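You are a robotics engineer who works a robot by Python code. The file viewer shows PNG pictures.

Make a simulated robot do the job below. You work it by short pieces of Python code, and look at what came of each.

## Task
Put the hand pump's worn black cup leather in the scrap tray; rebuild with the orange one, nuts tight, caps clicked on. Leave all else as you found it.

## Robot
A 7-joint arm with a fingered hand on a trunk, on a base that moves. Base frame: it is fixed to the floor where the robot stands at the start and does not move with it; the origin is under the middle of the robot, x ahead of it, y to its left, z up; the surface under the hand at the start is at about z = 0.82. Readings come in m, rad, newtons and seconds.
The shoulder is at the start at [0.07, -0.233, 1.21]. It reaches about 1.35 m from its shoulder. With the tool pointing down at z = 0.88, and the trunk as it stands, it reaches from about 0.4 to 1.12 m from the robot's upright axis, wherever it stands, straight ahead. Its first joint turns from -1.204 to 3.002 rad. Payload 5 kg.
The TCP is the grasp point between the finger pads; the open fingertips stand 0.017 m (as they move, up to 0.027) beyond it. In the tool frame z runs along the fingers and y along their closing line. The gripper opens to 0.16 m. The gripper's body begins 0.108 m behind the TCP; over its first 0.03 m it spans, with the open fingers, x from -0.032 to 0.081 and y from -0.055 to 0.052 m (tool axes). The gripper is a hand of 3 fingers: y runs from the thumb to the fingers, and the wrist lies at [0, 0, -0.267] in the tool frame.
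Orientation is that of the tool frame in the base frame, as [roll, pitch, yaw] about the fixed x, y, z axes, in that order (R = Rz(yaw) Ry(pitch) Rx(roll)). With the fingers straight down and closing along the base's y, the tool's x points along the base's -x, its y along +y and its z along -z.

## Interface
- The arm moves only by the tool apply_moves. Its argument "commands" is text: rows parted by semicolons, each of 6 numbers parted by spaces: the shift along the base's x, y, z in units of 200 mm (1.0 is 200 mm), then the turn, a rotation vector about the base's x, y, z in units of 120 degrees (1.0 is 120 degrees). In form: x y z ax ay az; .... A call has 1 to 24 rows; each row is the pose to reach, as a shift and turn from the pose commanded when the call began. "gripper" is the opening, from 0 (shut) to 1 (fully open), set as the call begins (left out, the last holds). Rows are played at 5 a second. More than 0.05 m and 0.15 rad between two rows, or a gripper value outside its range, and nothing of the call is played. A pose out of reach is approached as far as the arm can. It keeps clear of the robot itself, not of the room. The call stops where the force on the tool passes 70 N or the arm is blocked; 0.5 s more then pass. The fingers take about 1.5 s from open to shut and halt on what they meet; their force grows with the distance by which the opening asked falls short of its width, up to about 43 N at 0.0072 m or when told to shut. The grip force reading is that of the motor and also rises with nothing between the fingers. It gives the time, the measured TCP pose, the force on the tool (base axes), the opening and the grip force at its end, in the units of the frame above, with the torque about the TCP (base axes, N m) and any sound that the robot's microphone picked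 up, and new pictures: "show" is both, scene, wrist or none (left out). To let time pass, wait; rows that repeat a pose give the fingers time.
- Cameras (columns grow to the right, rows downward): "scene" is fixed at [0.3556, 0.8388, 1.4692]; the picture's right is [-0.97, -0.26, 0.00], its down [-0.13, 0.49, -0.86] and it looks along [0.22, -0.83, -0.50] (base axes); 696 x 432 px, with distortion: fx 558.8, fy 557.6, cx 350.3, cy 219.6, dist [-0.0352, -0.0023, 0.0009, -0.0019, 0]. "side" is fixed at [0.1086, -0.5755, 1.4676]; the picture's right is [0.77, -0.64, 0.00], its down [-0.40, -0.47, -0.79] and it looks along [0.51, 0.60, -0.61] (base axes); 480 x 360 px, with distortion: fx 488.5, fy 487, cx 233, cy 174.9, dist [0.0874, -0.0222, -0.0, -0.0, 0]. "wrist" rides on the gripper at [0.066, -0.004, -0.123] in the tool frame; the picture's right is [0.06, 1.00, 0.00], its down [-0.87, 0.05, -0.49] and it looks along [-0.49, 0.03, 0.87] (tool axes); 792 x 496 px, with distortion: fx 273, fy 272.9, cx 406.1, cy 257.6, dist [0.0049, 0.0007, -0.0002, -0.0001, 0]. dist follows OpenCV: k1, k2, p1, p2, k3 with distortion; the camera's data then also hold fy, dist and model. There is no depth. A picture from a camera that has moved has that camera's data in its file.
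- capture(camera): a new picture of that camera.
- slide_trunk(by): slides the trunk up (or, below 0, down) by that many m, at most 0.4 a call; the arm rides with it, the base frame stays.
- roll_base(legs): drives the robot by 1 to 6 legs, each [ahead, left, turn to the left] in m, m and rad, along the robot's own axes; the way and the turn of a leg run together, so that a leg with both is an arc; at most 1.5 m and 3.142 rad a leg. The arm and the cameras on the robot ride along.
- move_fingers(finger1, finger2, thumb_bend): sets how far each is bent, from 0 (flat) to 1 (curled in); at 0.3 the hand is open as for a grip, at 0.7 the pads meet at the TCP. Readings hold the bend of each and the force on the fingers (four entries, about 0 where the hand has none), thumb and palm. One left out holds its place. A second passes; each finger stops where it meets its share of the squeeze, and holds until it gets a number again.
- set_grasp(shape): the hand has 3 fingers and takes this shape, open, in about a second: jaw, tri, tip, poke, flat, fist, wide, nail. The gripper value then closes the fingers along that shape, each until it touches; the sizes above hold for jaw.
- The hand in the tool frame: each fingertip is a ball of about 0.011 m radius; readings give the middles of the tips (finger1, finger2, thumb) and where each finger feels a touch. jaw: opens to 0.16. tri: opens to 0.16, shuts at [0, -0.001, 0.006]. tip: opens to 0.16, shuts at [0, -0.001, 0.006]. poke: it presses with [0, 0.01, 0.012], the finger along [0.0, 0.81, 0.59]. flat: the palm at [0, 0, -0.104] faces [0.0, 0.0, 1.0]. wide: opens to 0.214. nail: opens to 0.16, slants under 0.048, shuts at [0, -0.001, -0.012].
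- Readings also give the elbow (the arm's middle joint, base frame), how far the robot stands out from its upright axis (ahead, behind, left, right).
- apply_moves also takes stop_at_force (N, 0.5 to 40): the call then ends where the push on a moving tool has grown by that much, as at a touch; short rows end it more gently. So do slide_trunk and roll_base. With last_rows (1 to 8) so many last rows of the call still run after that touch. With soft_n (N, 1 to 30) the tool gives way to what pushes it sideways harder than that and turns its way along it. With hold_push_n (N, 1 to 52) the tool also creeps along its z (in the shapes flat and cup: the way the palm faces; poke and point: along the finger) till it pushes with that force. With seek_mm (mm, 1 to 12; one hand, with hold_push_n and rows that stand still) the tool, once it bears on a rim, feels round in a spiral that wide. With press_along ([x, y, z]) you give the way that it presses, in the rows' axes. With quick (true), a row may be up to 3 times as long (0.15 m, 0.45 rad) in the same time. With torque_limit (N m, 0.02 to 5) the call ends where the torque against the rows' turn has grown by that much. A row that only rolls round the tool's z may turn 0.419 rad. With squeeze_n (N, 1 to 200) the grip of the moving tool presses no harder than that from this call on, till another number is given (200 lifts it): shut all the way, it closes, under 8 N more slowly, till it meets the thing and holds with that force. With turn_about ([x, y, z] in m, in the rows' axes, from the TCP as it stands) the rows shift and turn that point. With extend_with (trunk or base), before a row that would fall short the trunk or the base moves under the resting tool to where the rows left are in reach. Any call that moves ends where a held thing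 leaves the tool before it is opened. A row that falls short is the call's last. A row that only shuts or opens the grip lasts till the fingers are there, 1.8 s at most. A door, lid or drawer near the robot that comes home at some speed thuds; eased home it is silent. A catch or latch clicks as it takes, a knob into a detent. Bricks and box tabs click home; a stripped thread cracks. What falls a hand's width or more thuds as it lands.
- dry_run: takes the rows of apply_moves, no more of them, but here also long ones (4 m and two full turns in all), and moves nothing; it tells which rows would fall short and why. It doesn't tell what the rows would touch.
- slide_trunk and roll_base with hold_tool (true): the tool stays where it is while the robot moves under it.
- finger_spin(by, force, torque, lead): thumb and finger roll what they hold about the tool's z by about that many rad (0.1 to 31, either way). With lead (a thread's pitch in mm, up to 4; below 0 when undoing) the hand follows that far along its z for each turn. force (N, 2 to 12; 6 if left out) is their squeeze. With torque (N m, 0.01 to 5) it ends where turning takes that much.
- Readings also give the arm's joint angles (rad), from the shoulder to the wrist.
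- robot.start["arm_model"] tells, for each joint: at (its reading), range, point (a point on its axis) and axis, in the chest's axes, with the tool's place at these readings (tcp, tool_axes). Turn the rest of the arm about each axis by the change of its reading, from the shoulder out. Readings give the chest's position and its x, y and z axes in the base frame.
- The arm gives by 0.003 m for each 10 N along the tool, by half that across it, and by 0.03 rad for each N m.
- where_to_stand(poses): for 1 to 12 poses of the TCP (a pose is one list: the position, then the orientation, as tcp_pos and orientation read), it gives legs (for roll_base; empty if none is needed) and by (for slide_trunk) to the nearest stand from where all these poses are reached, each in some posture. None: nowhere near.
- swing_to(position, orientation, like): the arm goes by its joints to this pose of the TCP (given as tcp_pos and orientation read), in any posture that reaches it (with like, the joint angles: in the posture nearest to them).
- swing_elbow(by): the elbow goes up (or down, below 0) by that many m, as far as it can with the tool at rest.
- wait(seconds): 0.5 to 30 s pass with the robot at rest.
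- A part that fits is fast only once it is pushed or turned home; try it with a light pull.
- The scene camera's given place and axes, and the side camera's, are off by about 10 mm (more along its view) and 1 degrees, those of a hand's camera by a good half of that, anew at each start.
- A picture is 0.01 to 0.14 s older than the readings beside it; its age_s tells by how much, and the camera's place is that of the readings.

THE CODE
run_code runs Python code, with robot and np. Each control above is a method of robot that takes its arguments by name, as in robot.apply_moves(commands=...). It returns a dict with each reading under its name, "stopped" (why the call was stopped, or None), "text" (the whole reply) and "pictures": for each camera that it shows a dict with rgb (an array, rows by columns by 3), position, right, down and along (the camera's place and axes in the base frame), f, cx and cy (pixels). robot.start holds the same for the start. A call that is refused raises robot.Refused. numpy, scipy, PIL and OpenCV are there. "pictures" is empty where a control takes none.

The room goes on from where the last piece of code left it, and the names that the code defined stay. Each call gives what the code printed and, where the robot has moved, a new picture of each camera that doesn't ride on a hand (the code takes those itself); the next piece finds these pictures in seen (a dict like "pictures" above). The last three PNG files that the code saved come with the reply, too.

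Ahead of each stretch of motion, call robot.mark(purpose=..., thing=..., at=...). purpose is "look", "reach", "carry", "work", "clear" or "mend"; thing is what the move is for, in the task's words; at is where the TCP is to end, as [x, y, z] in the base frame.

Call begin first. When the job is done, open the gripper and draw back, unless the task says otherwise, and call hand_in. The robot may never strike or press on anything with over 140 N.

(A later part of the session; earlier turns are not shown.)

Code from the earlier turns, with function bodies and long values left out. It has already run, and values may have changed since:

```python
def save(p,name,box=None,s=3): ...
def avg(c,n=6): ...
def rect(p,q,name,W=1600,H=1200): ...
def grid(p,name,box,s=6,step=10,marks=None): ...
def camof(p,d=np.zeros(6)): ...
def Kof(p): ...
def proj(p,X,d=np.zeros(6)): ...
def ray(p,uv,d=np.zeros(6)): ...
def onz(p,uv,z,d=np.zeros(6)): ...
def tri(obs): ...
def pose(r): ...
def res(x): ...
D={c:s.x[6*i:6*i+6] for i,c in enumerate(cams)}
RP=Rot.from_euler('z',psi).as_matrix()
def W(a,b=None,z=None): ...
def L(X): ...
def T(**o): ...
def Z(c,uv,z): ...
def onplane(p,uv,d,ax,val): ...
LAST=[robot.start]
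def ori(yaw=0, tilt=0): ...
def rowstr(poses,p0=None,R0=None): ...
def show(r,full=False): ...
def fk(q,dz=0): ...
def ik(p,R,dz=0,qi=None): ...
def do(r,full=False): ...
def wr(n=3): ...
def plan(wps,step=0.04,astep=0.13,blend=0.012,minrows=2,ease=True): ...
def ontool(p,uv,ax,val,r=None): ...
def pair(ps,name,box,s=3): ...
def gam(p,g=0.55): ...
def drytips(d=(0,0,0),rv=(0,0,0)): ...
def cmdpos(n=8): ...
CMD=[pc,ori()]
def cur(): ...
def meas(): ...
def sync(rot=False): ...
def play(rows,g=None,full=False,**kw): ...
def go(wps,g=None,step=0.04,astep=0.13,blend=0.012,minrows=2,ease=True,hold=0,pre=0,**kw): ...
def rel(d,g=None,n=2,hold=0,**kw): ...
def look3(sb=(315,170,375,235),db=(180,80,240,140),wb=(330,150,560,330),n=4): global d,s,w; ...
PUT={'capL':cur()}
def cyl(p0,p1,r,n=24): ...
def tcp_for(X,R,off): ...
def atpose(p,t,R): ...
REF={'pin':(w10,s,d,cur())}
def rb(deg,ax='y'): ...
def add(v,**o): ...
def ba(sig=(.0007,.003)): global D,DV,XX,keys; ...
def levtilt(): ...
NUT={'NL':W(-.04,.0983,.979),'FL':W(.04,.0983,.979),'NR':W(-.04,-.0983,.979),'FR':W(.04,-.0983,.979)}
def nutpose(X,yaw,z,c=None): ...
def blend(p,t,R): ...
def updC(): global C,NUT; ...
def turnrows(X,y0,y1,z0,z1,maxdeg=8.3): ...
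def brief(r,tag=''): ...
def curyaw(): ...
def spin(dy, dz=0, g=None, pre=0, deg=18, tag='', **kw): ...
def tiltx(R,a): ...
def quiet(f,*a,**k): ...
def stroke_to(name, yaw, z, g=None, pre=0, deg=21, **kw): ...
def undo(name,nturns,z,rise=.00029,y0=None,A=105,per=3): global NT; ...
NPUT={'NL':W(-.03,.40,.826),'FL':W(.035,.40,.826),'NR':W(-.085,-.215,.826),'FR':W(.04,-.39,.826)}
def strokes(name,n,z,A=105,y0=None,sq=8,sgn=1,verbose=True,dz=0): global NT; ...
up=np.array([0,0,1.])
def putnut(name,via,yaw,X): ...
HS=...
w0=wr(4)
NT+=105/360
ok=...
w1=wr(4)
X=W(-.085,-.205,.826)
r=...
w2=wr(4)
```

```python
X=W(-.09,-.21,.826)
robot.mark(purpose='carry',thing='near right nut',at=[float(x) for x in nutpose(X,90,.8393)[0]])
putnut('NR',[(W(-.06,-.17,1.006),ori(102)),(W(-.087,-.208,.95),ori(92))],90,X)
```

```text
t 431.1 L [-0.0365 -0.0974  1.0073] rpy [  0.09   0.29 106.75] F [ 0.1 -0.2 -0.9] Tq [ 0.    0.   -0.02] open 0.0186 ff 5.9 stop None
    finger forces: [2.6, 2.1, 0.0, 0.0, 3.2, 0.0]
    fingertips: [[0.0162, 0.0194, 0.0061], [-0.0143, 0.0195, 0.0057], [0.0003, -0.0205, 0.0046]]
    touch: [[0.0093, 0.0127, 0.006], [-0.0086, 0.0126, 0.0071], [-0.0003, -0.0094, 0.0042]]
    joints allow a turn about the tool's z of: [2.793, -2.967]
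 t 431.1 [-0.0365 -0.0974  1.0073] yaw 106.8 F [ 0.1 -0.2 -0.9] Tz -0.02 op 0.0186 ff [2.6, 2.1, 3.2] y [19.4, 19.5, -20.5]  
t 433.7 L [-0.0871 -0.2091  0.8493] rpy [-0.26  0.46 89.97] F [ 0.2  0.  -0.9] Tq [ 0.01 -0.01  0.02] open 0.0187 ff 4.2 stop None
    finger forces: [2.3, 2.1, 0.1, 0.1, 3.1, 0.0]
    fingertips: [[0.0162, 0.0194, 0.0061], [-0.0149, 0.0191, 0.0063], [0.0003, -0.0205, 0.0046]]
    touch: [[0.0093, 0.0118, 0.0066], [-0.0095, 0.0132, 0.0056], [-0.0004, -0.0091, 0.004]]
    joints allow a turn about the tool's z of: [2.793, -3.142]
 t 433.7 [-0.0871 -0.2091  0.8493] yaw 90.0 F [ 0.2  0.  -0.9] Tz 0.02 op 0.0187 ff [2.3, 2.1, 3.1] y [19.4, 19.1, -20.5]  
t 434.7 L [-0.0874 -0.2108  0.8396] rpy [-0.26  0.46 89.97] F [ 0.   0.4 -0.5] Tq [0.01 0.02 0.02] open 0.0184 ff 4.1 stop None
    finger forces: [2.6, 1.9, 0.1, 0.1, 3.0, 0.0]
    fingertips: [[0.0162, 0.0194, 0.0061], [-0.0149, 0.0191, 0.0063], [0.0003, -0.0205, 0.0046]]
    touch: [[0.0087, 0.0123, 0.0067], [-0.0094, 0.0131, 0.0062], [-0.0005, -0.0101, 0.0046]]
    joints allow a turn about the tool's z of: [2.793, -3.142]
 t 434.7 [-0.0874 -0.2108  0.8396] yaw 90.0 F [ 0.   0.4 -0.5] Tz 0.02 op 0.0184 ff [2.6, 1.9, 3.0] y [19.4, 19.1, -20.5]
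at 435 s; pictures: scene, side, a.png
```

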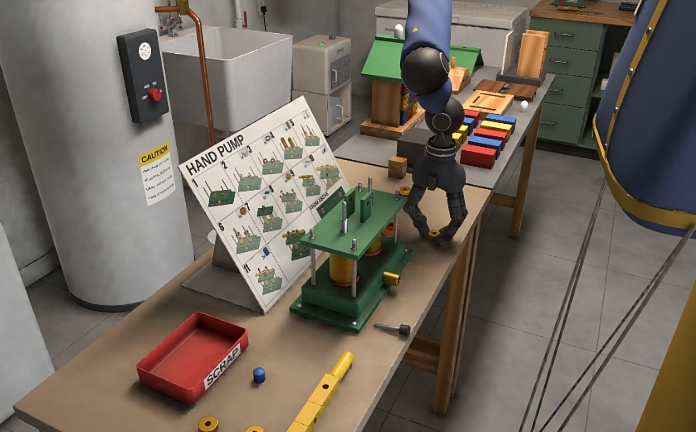

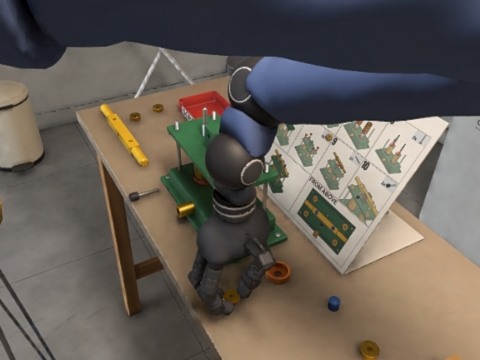

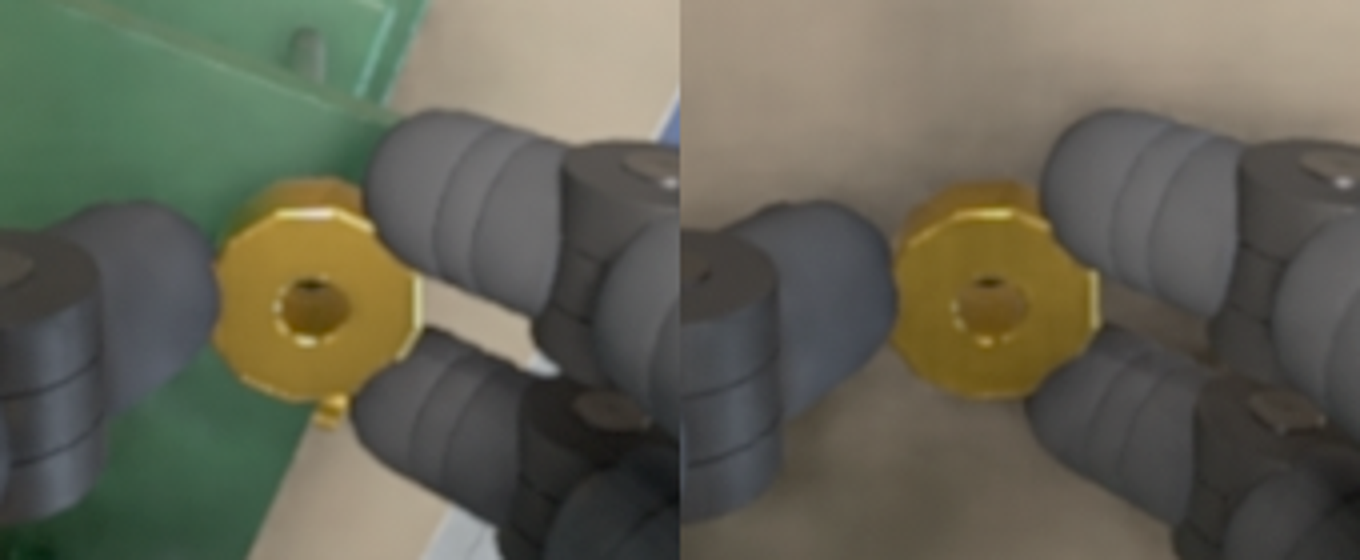

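```python
PUT['NR']=cur()
p,R=cur()
robot.mark(purpose='clear',thing='near right nut',at=[float(x) for x in p+up*.03])
r=go([(p+up*.03,R)],g=.032,pre=2,step=.02,ease=False); brief(r)
REF['NR']=(wr(4),LAST[0])
R90=ori(90)
robot.mark(purpose='reach',thing='top plate',at=[float(x) for x in W(.0007,.0003,1.003)])
r=go([(W(-.085,-.20,.98),R90),(W(-.05,-.12,1.058),R90),(W(-.002,-.015,1.058),R90),(W(.0007,.0003,1.04),R90)],g=.058,step=.04,blend=.015); brief(r)
w3=wr(4)
def box(a0,a1,b0,b1,z): 
    return np.array([W(a,b,z) for a in np.linspace(a0,a1,3) for b in (b0,b1)]+[W(a,b,z) for a in (a0,a1) for b in np.linspace(b0,b1,5)])
M=np.r_[box(.012,.020,-.016,.016,1.014),box(-.020,-.012,-.016,.016,1.014),[W(a,b,.9825) for a in (-.04,.04) for b in (-.0983,.0983)],[W(0,b,1.0225) for b in (-.055,.055)]]
grid(gam(w3,.7),'a.png',(250,20,570,340),3,marks=proj(w3,M,D['wrist']))
X=NPUT['NR']
grid(gam(REF['NR'][0],.7),'b.png',(300,130,530,330),3,marks=proj(REF['NR'][0],cyl(X+up*.0058,X-up*.0057,.0135),D['wrist']))
```

```text
t 436.8 L [-0.0877 -0.2105  0.8701] rpy [-0.15  0.23 89.97] F [-0.2 -0.   0.3] Tq [ 0.01 -0.02  0.03] open 0.0319 ff 0.2 stop None
    finger forces: [0.0, 0.0, 0.0, 0.1, 0.0, 0.0]
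    fingertips: [[0.0142, 0.0257, 0.0058], [-0.0149, 0.0271, 0.0068], [0.0, -0.028, 0.0046]]
    joints allow a turn about the tool's z of: [2.793, -3.142]
 t 436.8 [-0.0877 -0.2105  0.8701] yaw 90.0 F [-0.2 -0.   0.3] Tz 0.03 op 0.0319 ff [0.0, 0.0, 0.0] y [25.7, 27.1, -28.0]  
t 439.5 L [-0.0003  0.0028  1.0399] rpy [-0.09  0.46 89.97] F [0.  0.  0.3] Tq [-0.03 -0.01 -0.01] open 0.0574 ff 0.1 stop None
    finger forces: [0.0, 0.0, 0.1, 0.0, 0.1, 0.0]
    fingertips: [[0.0145, 0.0402, 0.0057], [-0.0146, 0.0401, 0.0072], [0.0001, -0.0407, 0.0047]]
    joints allow a turn about the tool's z of: [2.618, -3.491]
 t 439.5 [-0.0003  0.0028  1.0399] yaw 90.0 F [0.  0.  0.3] Tz -0.01 op 0.0574 ff [0.0, 0.0, 0.1] y [40.2, 40.1, -40.7]
at 439 s; pictures: scene, side, a.png, b.png
```

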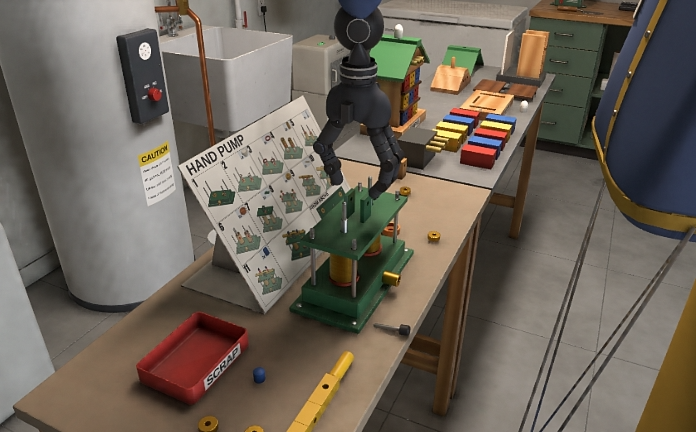

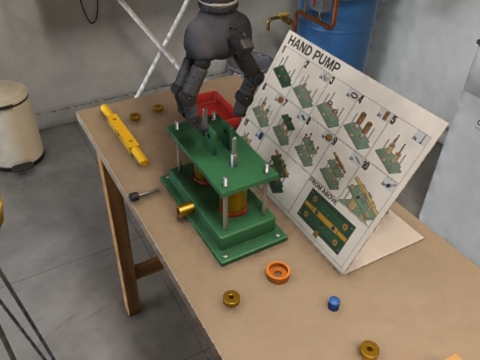

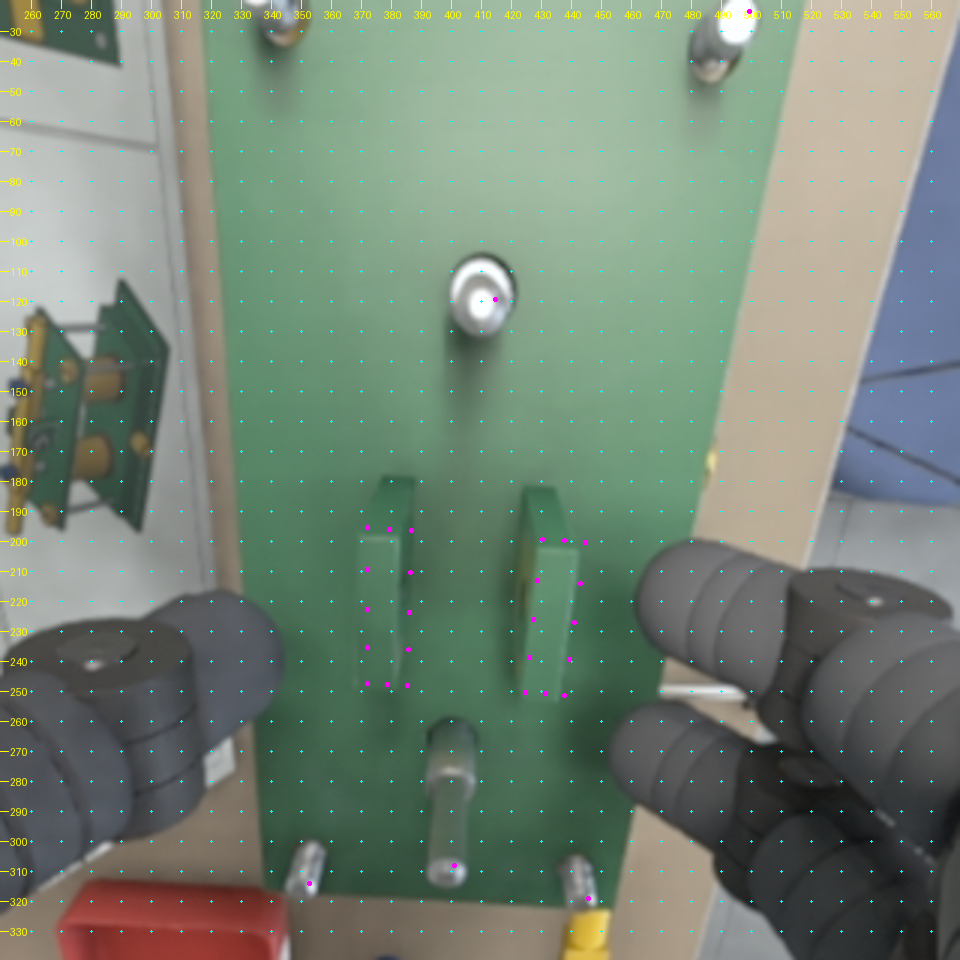

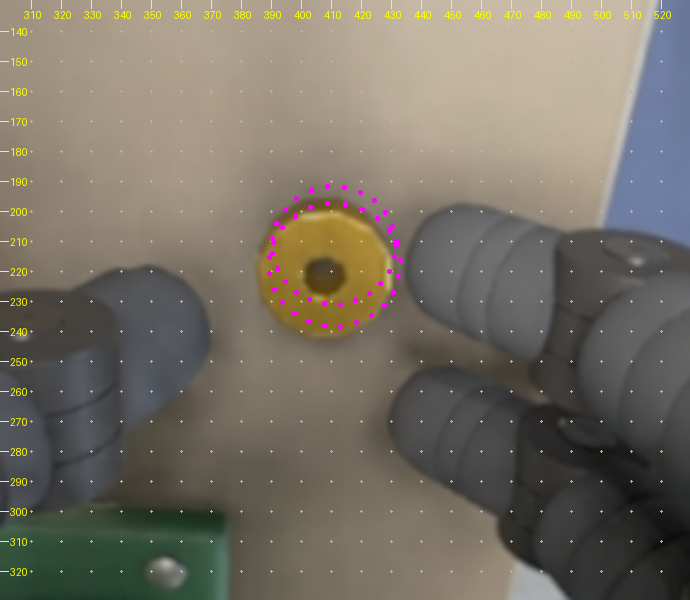

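```python
r=go([(W(.0015,.0006,.997),R90)],step=.02,stop_at_force=8); brief(r)
w3=wr(4)
grid(gam(w3,.7),'a.png',(300,150,520,330),4,marks=proj(w3,M,D['wrist']))
print(ontool(w3,[[368,198],[442,202]],2,-.017))
```

```text
t 441.7 L [0.0021 0.0013 0.9959] rpy [-0.21  0.34 89.97] F [-1.2  0.3 -0.1] Tq [0.   0.03 0.02] open 0.0574 ff 0.0 stop None
    finger forces: [0.0, 0.0, 0.0, 0.0, 0.0, 0.0]
    fingertips: [[0.0145, 0.0402, 0.0057], [-0.0146, 0.0401, 0.0072], [0.0001, -0.0407, 0.0047]]
    joints allow a turn about the tool's z of: [2.618, -3.491]
 t 441.7 [0.0021 0.0013 0.9959] yaw 90.0 F [-1.2  0.3 -0.1] Tz 0.02 op 0.0574 ff [0.0, 0.0, 0.0] y [40.2, 40.1, -40.7]  
[[ 0.0301 -0.015  -0.017 ]
 [ 0.0303  0.0139 -0.017 ]]
at 442 s; pictures: scene, side, a.png
```

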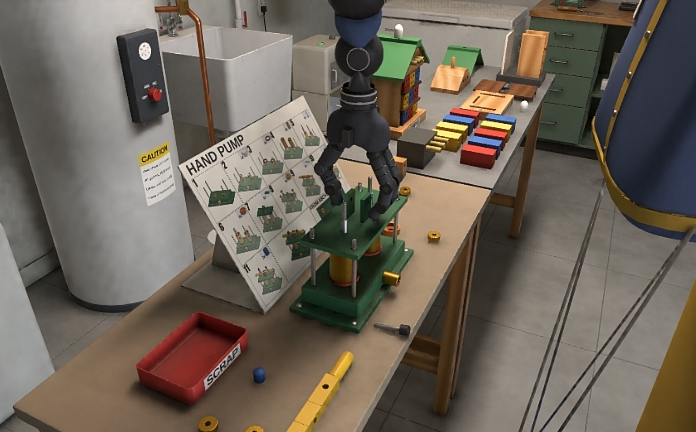

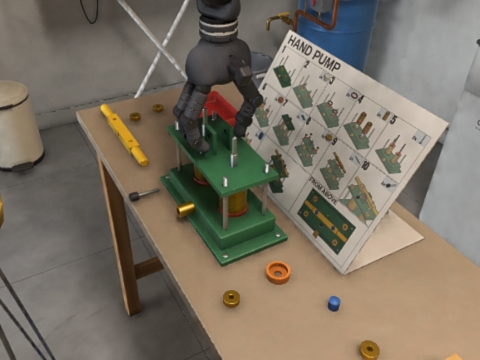

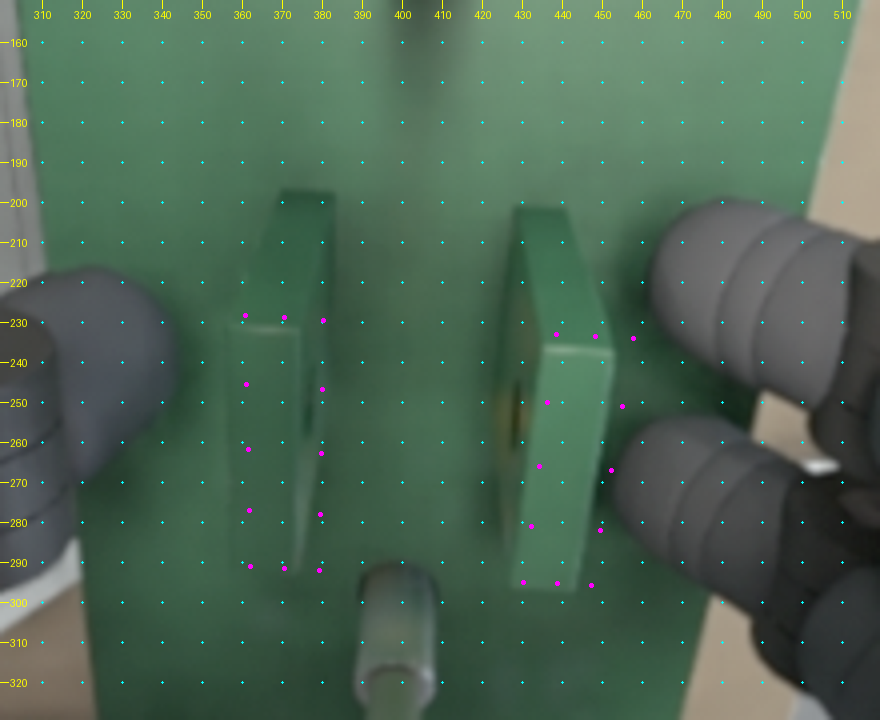

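```python
print(ontool(w3,[[452.5,237],[443,297],[435,236.5],[427.5,296.5],[356.5,231],[374.3,232],[374,292]],2,-.0172))
print(ontool(w3,[[441,201.7],[427.7,201],[369.5,197],[383.3,198]],2,.0298))
```

```text
[[ 0.0156  0.0202 -0.0172]
 [-0.0161  0.0204 -0.0172]
 [ 0.0154  0.0129 -0.0172]
 [-0.0163  0.013  -0.0172]
 [ 0.0158 -0.0198 -0.0172]
 [ 0.0158 -0.0125 -0.0172]
 [-0.0154 -0.0125 -0.0172]]
[[ 0.0151  0.0204  0.0298]
 [ 0.015   0.0128  0.0298]
 [ 0.0152 -0.0202  0.0298]
 [ 0.0151 -0.0124  0.0298]]
at 442 s; pictures: none, as the robot has not moved
```

```python
r=rel([0,0,0],g=.025,n=4,squeeze_n=25); brief(r)
wg=wr(4);REF['plate_home']=(wg,avg('scene',4),avg('side',4),LAST[0],cur())
grid(gam(wg,.7),'a.png',(300,150,520,330),4)
```

```text
t 443.2 L [-0.0005  0.0002  0.996 ] rpy [-0.21  0.34 89.97] F [0.3 0.1 0.6] Tq [-0.03  0.    0.03] open 0.0375 ff 24.9 stop None
    mean force: [-0.94, -0.02, 0.19]
    finger forces: [10.5, 11.3, 0.1, 0.1, 21.2, 0.1]
    fingertips: [[0.0146, 0.0289, 0.0062], [-0.0155, 0.0292, 0.0064], [0.0005, -0.0296, 0.0037]]
    touch: [[0.0149, 0.0212, 0.0061], [-0.0149, 0.0213, 0.0054], [-0.0001, -0.0203, 0.0046]]
    joints allow a turn about the tool's z of: [2.618, -3.491]
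 t 443.2 [-0.0005  0.0002  0.996 ] yaw 90.0 F [0.3 0.1 0.6] Tz 0.03 op 0.0375 ff [10.5, 11.3, 21.2] y [28.9, 29.2, -29.6]
at 443 s; pictures: scene, side, a.png
```

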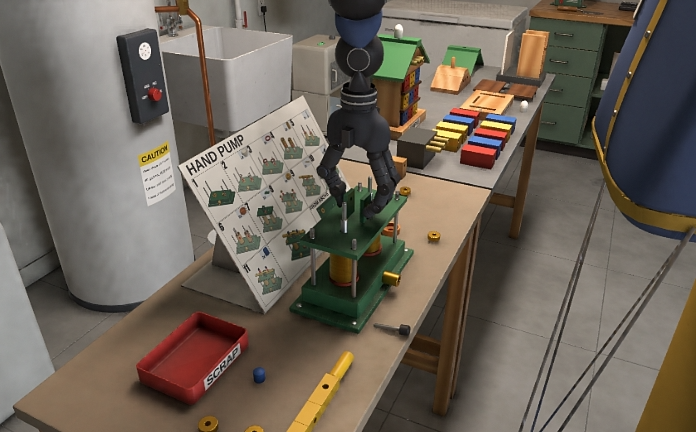

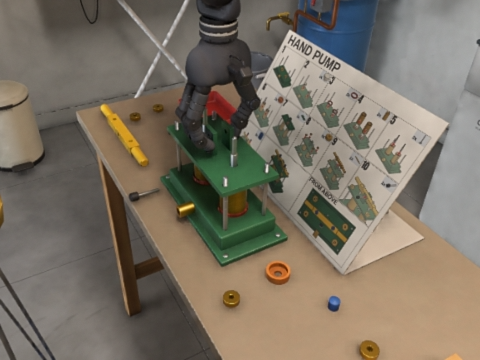

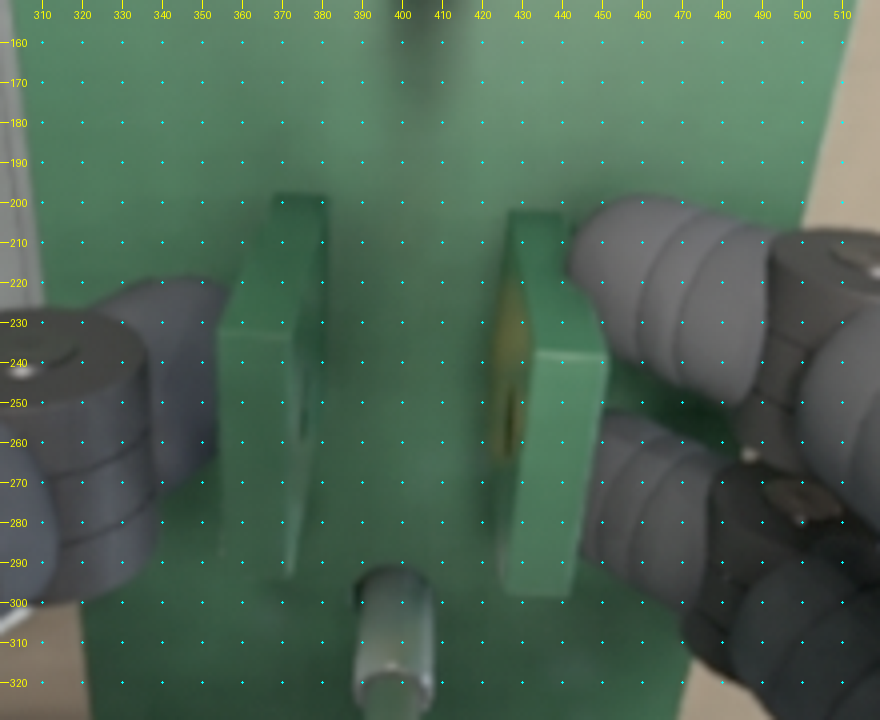

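```python
robot.mark(purpose='carry',thing='top plate',at=[float(x) for x in W(-.06,-.365,.858)])
p,R=cur()
r=go([(p+up*.012,R)],step=.004,ease=False,hold=1,stop_at_force=20); brief(r)
w4=wr(4);s4=avg('scene',4);d4=avg('side',4)
save(gam(w4,.7),'a.png',None,1.5)
pair([gam(REF['plate_home'][1],.7),gam(s4,.7)],'b.png',(285,165,425,305),5)
```

```text
t 444.3 L [ 0.0002 -0.001   1.0097] rpy [-0.21  0.34 89.97] F [ 0.7  1.1 -6.8] Tq [0.   0.   0.01] open 0.0371 ff 25.3 stop None
    finger forces: [10.2, 10.4, 0.0, 0.1, 20.7, 0.1]
    fingertips: [[0.0146, 0.0289, 0.0062], [-0.0155, 0.0292, 0.0064], [0.0005, -0.0296, 0.0037]]
    touch: [[0.0151, 0.0209, 0.005], [-0.015, 0.021, 0.0065], [0.0004, -0.0194, 0.0036]]
    joints allow a turn about the tool's z of: [2.618, -3.491]
 t 444.3 [ 0.0002 -0.001   1.0097] yaw 90.0 F [ 0.7  1.1 -6.8] Tz 0.01 op 0.0371 ff [10.2, 10.4, 20.7] y [28.9, 29.2, -29.6]
at 444 s; pictures: scene, side, a.png, b.png
```

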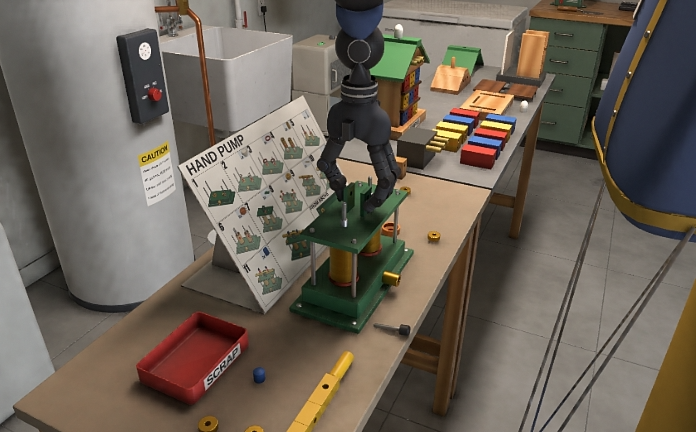

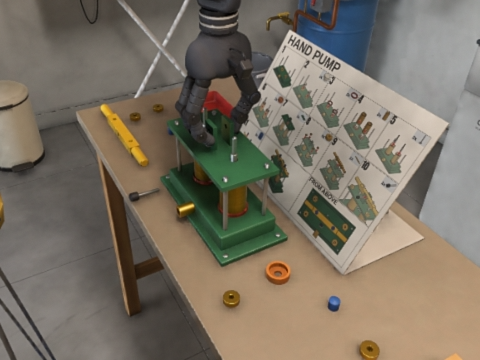

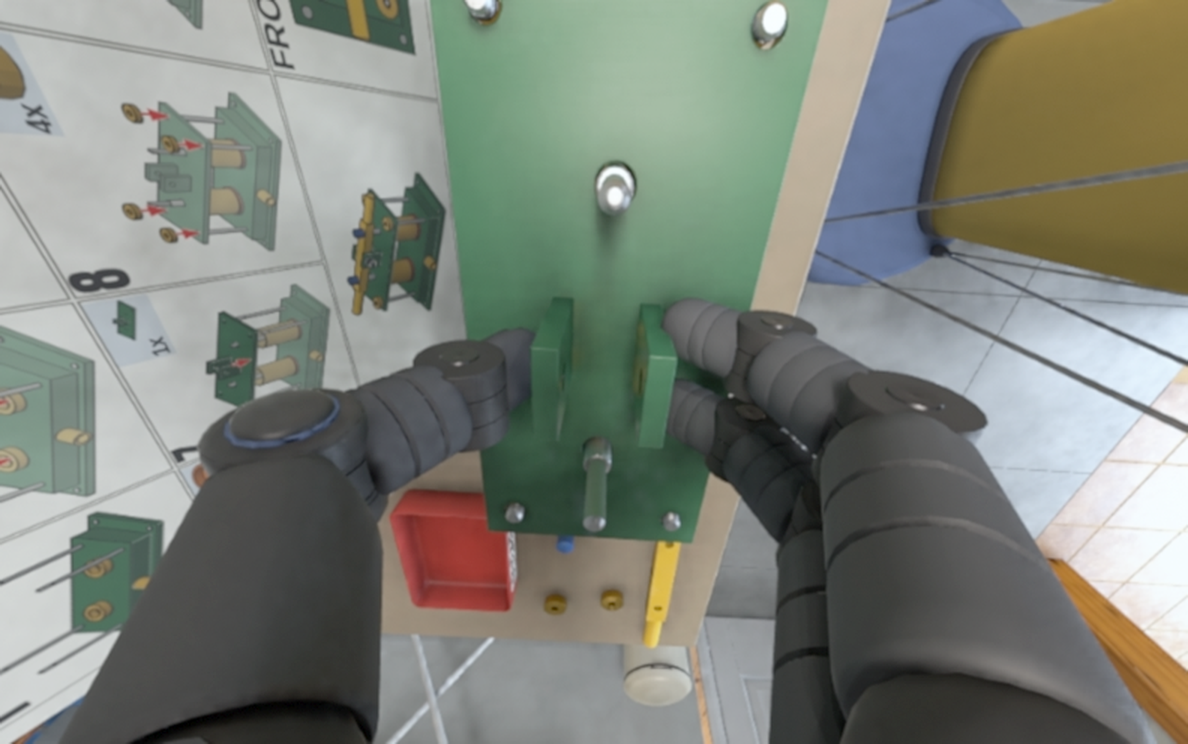

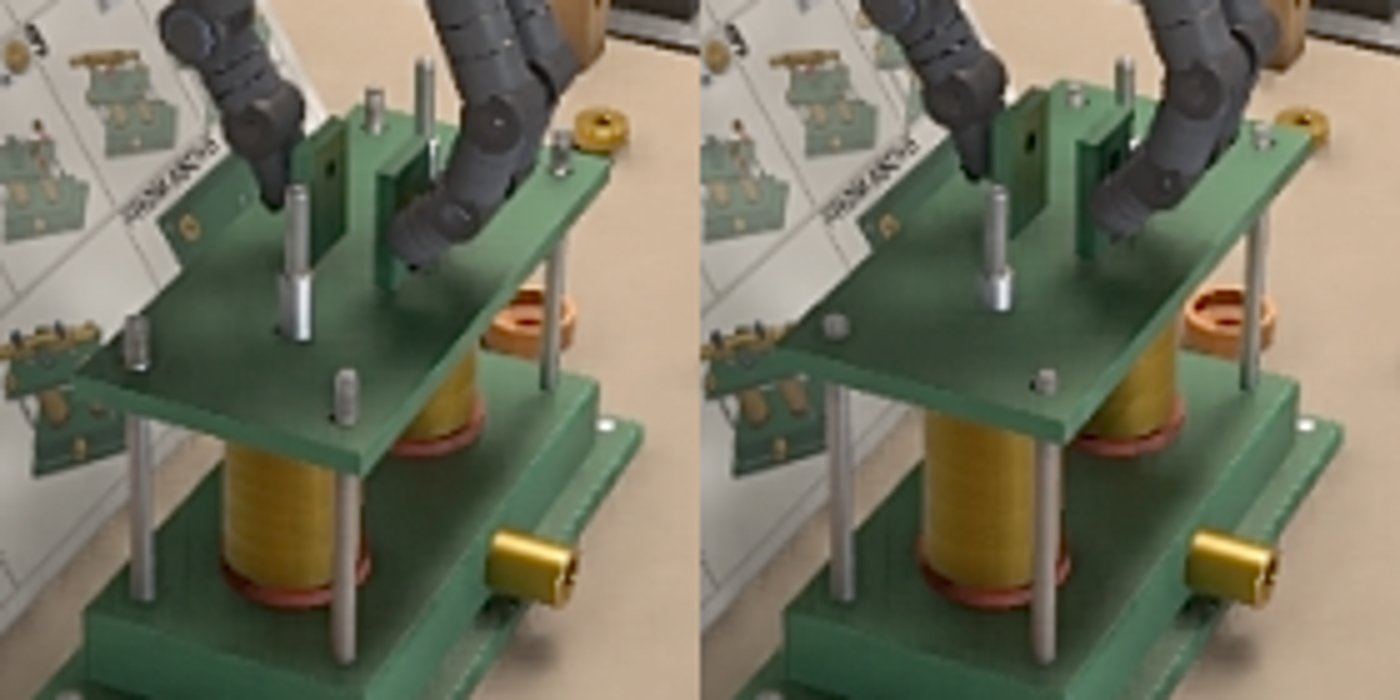

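```python
REF['plate_12']=(w4,s4,d4,LAST[0],cur())
p,R=cur()
r=go([(p+up*.018,R)],step=.006,ease=False,stop_at_force=6); brief(r)
REF['plate_30']=(wr(4),avg('scene',4),avg('side',4),LAST[0],cur())
if not r['stopped']:
    p,R=cur()
    r=go([(p+up*.046,R)],step=.008,ease=False,stop_at_force=6); brief(r)
REF['plate_76']=(wr(4),avg('scene',4),avg('side',4),LAST[0],cur())
pair([gam(REF['plate_30'][0],.7),gam(REF['plate_76'][0],.7)],'a.png',(280,0,560,380),2.5)
pair([gam(REF['plate_30'][1],.7),gam(REF['plate_76'][1],.7)],'b.png',(285,145,425,305),5)
pair([gam(REF['plate_30'][2],.7),gam(REF['plate_76'][2],.7)],'c.png',(150,70,300,230),5)
```

```text
t 445.5 L [0.0001 0.0027 1.027 ] rpy [-0.21  0.34 89.97] F [ 0.2  0.  -7.7] Tq [-0.03 -0.03 -0.01] open 0.0371 ff 25.3 stop None
    finger forces: [10.1, 10.4, 0.1, 0.0, 20.7, 0.0]
    fingertips: [[0.0146, 0.0289, 0.0062], [-0.0155, 0.0292, 0.0064], [0.0005, -0.0296, 0.0037]]
    touch: [[0.0145, 0.0204, 0.0054], [-0.0144, 0.0217, 0.005], [0.0, -0.0204, 0.0049]]
    joints allow a turn about the tool's z of: [2.618, -3.491]
 t 445.5 [0.0001 0.0027 1.027 ] yaw 90.0 F [ 0.2  0.  -7.7] Tz -0.01 op 0.0371 ff [10.1, 10.4, 20.7] y [28.9, 29.2, -29.6]  
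t 447.8 L [-0.0013  0.0014  1.0723] rpy [-0.21  0.34 89.97] F [ 0.8 -0.9 -7.3] Tq [ 0.01 -0.01  0.  ] open 0.0371 ff 24.9 stop None
    finger forces: [10.3, 10.5, 0.0, 0.0, 20.8, 0.0]
    fingertips: [[0.0146, 0.0289, 0.0062], [-0.0155, 0.0292, 0.0064], [0.0005, -0.0296, 0.0037]]
    touch: [[0.0146, 0.0207, 0.0059], [-0.0153, 0.021, 0.0055], [0.0003, -0.0193, 0.0039]]
    joints allow a turn about the tool's z of: [2.618, -3.491]
 t 447.8 [-0.0013  0.0014  1.0723] yaw 90.0 F [ 0.8 -0.9 -7.3] Tz 0.0 op 0.0371 ff [10.3, 10.5, 20.8] y [28.9, 29.2, -29.6]
at 448 s; pictures: scene, side, a.png, b.png, c.png
```

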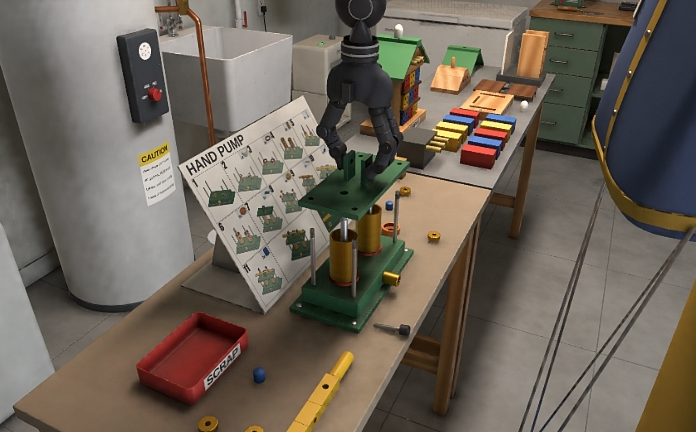

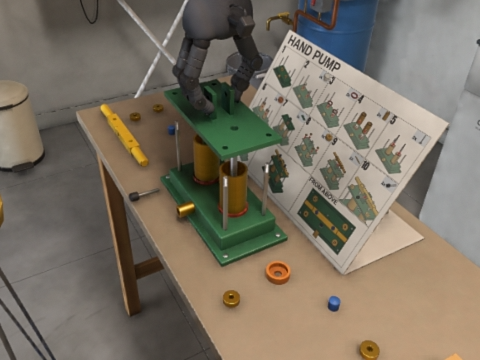

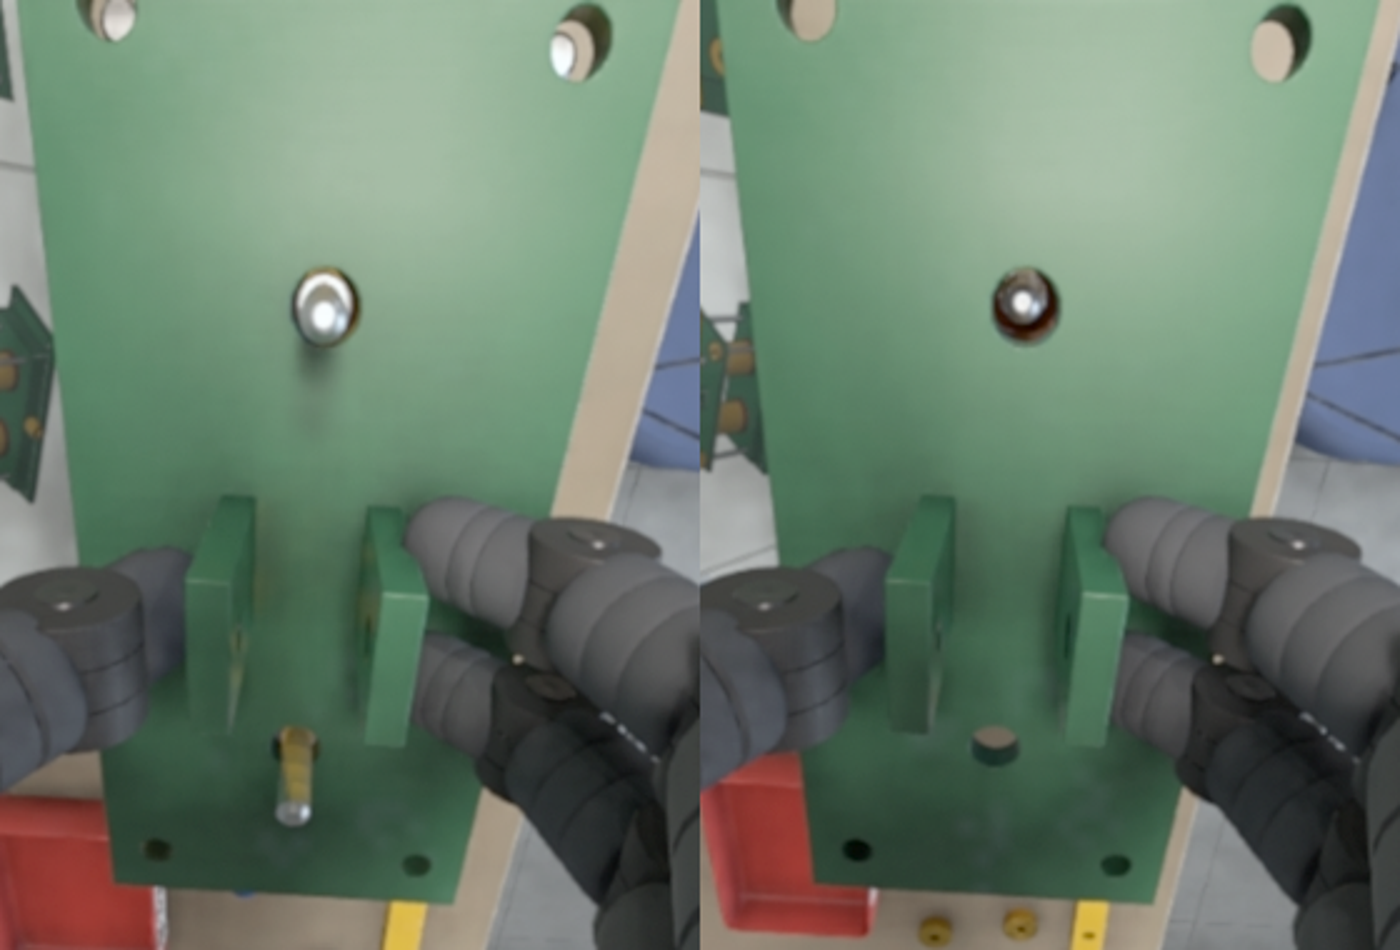

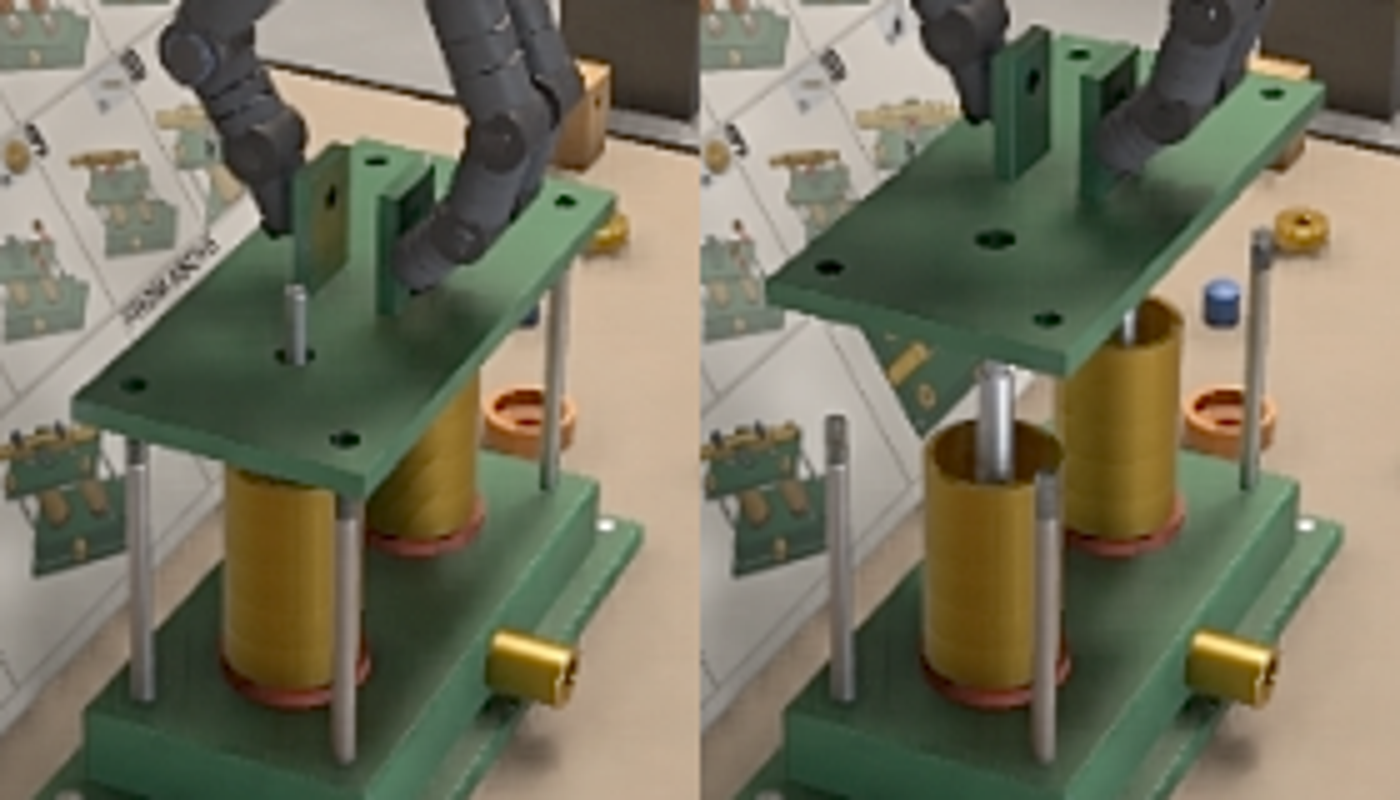

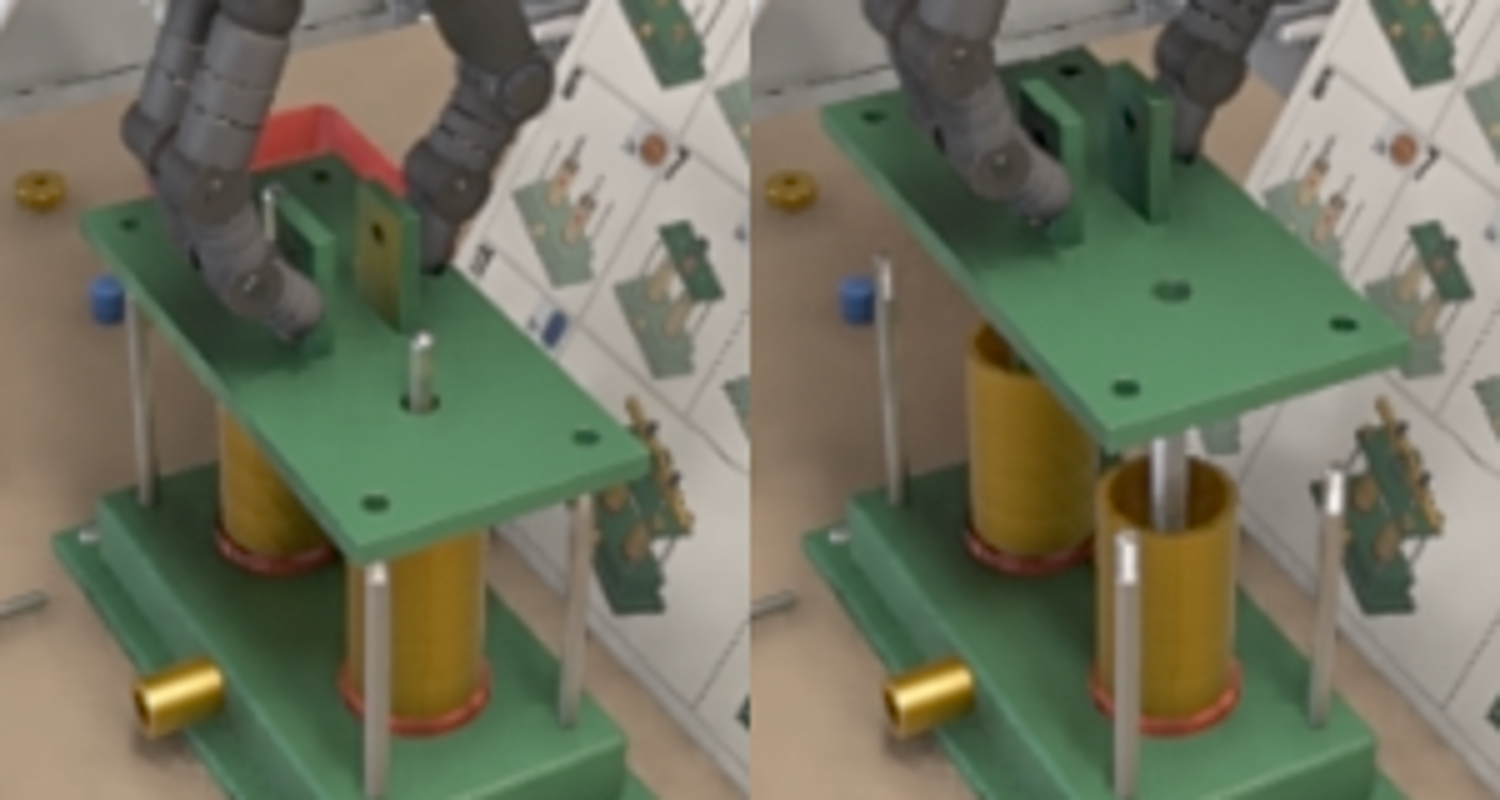

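```python
p,R=cur()
pe=W(-.06,-.365,.8583)
robot.mark(purpose='carry',thing='top plate',at=[float(x) for x in pe])
r=go([(W(-.01,-.06,1.08),R),(W(-.045,-.24,1.075),R),(W(-.06,-.355,.97),R),(pe+up*.04,R),(pe+up*.014,R)],step=.032,blend=.02); brief(r)
w4=wr(4);s4=avg('scene',4);d4=avg('side',4)
save(gam(w4,.7),'a.png',None,1.5)
grid(gam(s4,.7),'b.png',(285,125,505,305),5)
```

```text
t 451.7 L [-0.047  -0.2544  1.0574] rpy [ 0.49  0.34 90.02] F [-0.4  0.9 -7.5] Tq [ 0.   -0.01  0.01] open 0.0373 ff 25.2 stop None
    finger forces: [10.6, 11.1, 0.0, 0.1, 22.0, 0.1]
    fingertips: [[0.0146, 0.0289, 0.0062], [-0.0155, 0.0292, 0.0064], [0.0005, -0.0296, 0.0037]]
    touch: [[0.0151, 0.0215, 0.0061], [-0.0154, 0.0209, 0.0058], [-0.0008, -0.0199, 0.0042]]
    out of reach, approached as far as the arm can: row 10 (row 10: joint 3, 4 at its end (1 is at the shoulder); short by 0.02 m and 0.0 rad)
    joints allow a turn about the tool's z of: [2.793, -3.142]
 t 451.7 [-0.047  -0.2544  1.0574] yaw 90.0 F [-0.4  0.9 -7.5] Tz 0.01 op 0.0373 ff [10.6, 11.1, 22.0] y [28.9, 29.2, -29.6]
at 452 s; pictures: scene, side, a.png, b.png
```

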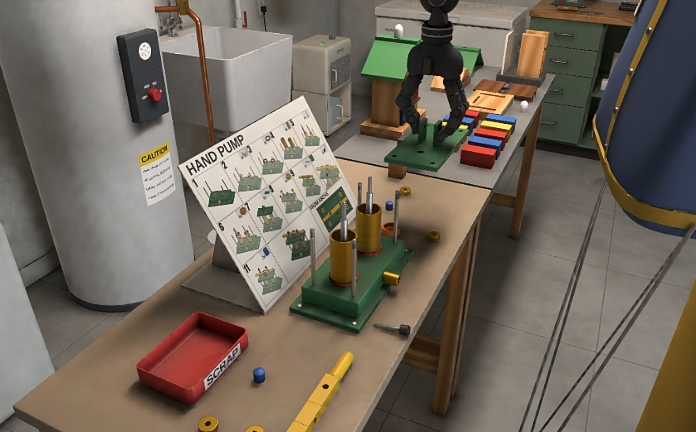

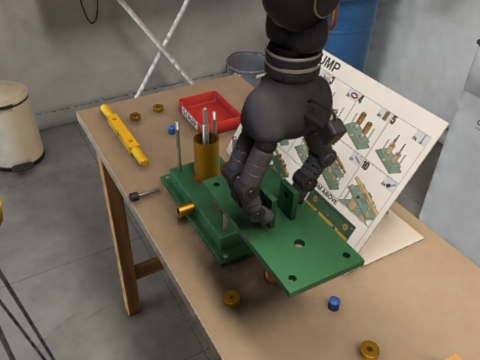

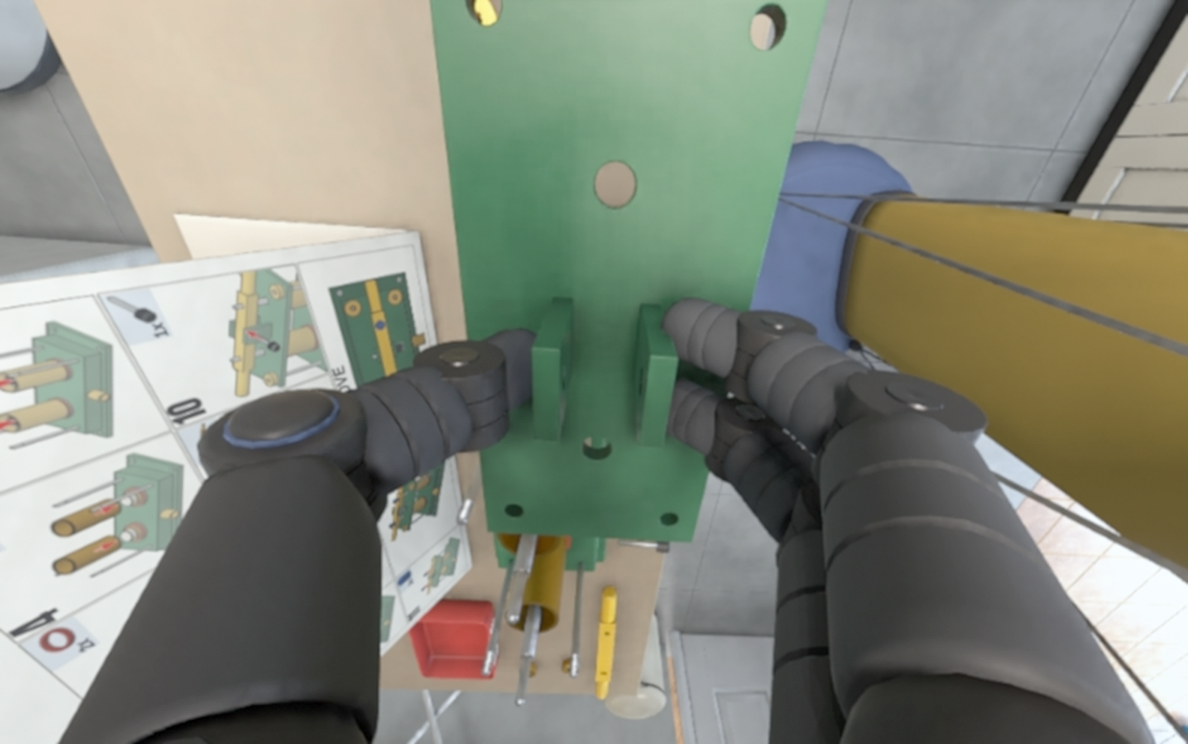

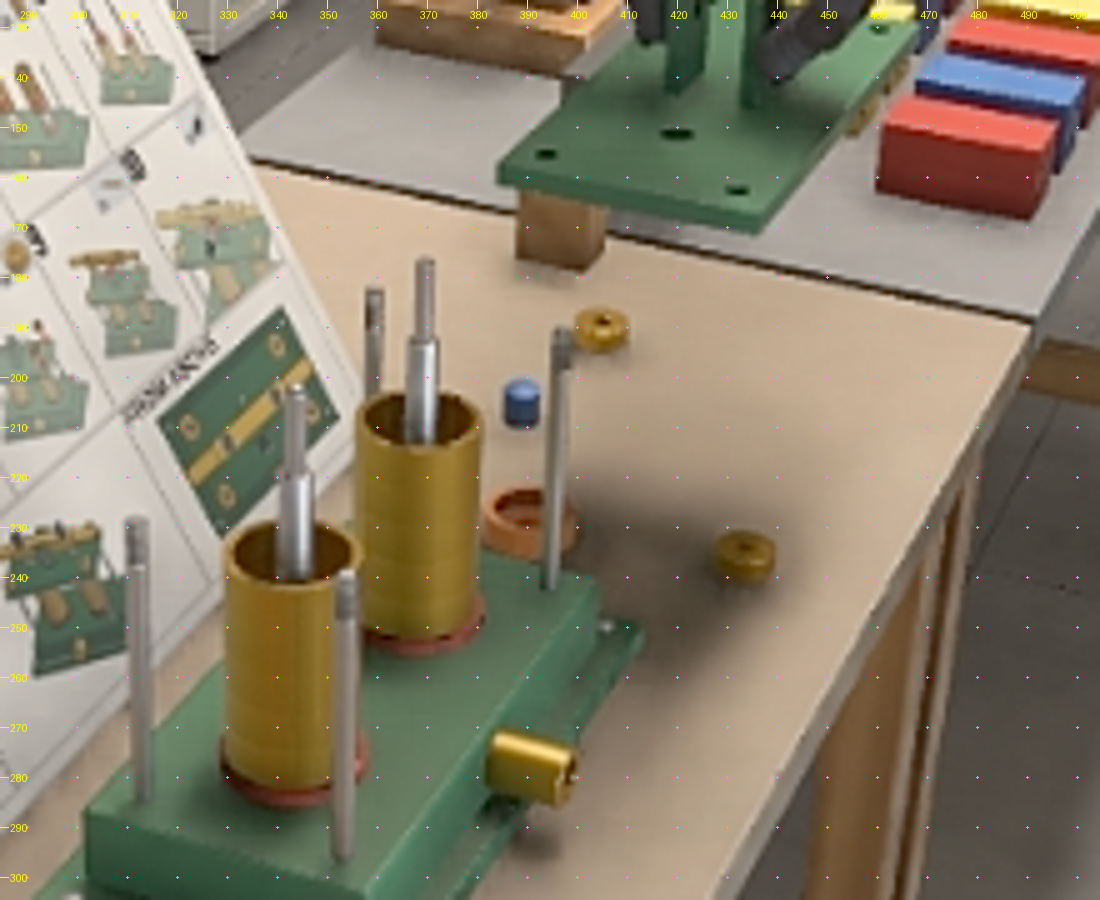

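```python
print(LAST[0]['text'])
sync(); print(L(CMD[0]))
for nm,wps in [('direct',[(W(-.05,-.29,.99),R90),(W(-.06,-.36,.92),R90),(W(-.06,-.365,.8583),R90)]),('out',[(W(-.03,-.29,1.0),R90),(W(-.05,-.36,.92),R90),(W(-.055,-.365,.8583),R90)])]:
    rows=plan(wps,.032,.13,.02)
    print(nm,robot.dry_run(commands=rowstr(rows))['text'])
```

```text
t: 451.7
tcp_pos: [0.4638, -0.2522, 1.0574]
orientation: [3.133, -0.006, -1.758]
force: [-0.2, 1.0, -7.5]
ft_torque: [0.0, -0.01, 0.01]
opening: 0.0373
finger_force: 25.2
shape: tip
bend: [0.61, 0.61, 0.61]
finger forces: [10.6, 11.1, 0.0, 0.1, 22.0, 0.1]
fingertips: [[0.0146, 0.0289, 0.0062], [-0.0155, 0.0292, 0.0064], [0.0005, -0.0296, 0.0037]]
touch: [[0.0151, 0.0215, 0.0061], [-0.0154, 0.0209, 0.0058], [-0.0008, -0.0199, 0.0042]]
joint angles: [2.255, 0.667, -2.56, 2.517, -0.862, -0.054, 0.178]
elbow: [0.4412, -0.5643, 1.7027]
out of reach, approached as far as the arm can: row 10 (row 10: joint 3, 4 at its end (1 is at the shoulder); short by 0.02 m and 0.0 rad)
joints allow a turn about the tool's z of: [2.793, -3.142]
trunk travel left (down, up): [-0.828, 0.112]
robot x, y, heading: [-0.0027, 0.0017, -0.003]
stands out: [0.547, 0.28, 0.28, 0.669]
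chest position: [0.0061, -0.0064, 1.4379]
chest axes: [[1.0, 0.0, -0.0039], [0.0, 1.0, 0.0045], [0.0039, -0.0045, 1.0]]
[-0.046  -0.2547  1.0568]
direct every row is in reach
fingertips at the last pose, as now bent (base frame): [[0.399, -0.368, 0.853], [0.405, -0.338, 0.852], [0.459, -0.364, 0.854]]
out every row is in reach
fingertips at the last pose, as now bent (base frame): [[0.404, -0.369, 0.853], [0.41, -0.339, 0.852], [0.464, -0.365, 0.854]]
at 452 s; pictures: scene, side
```

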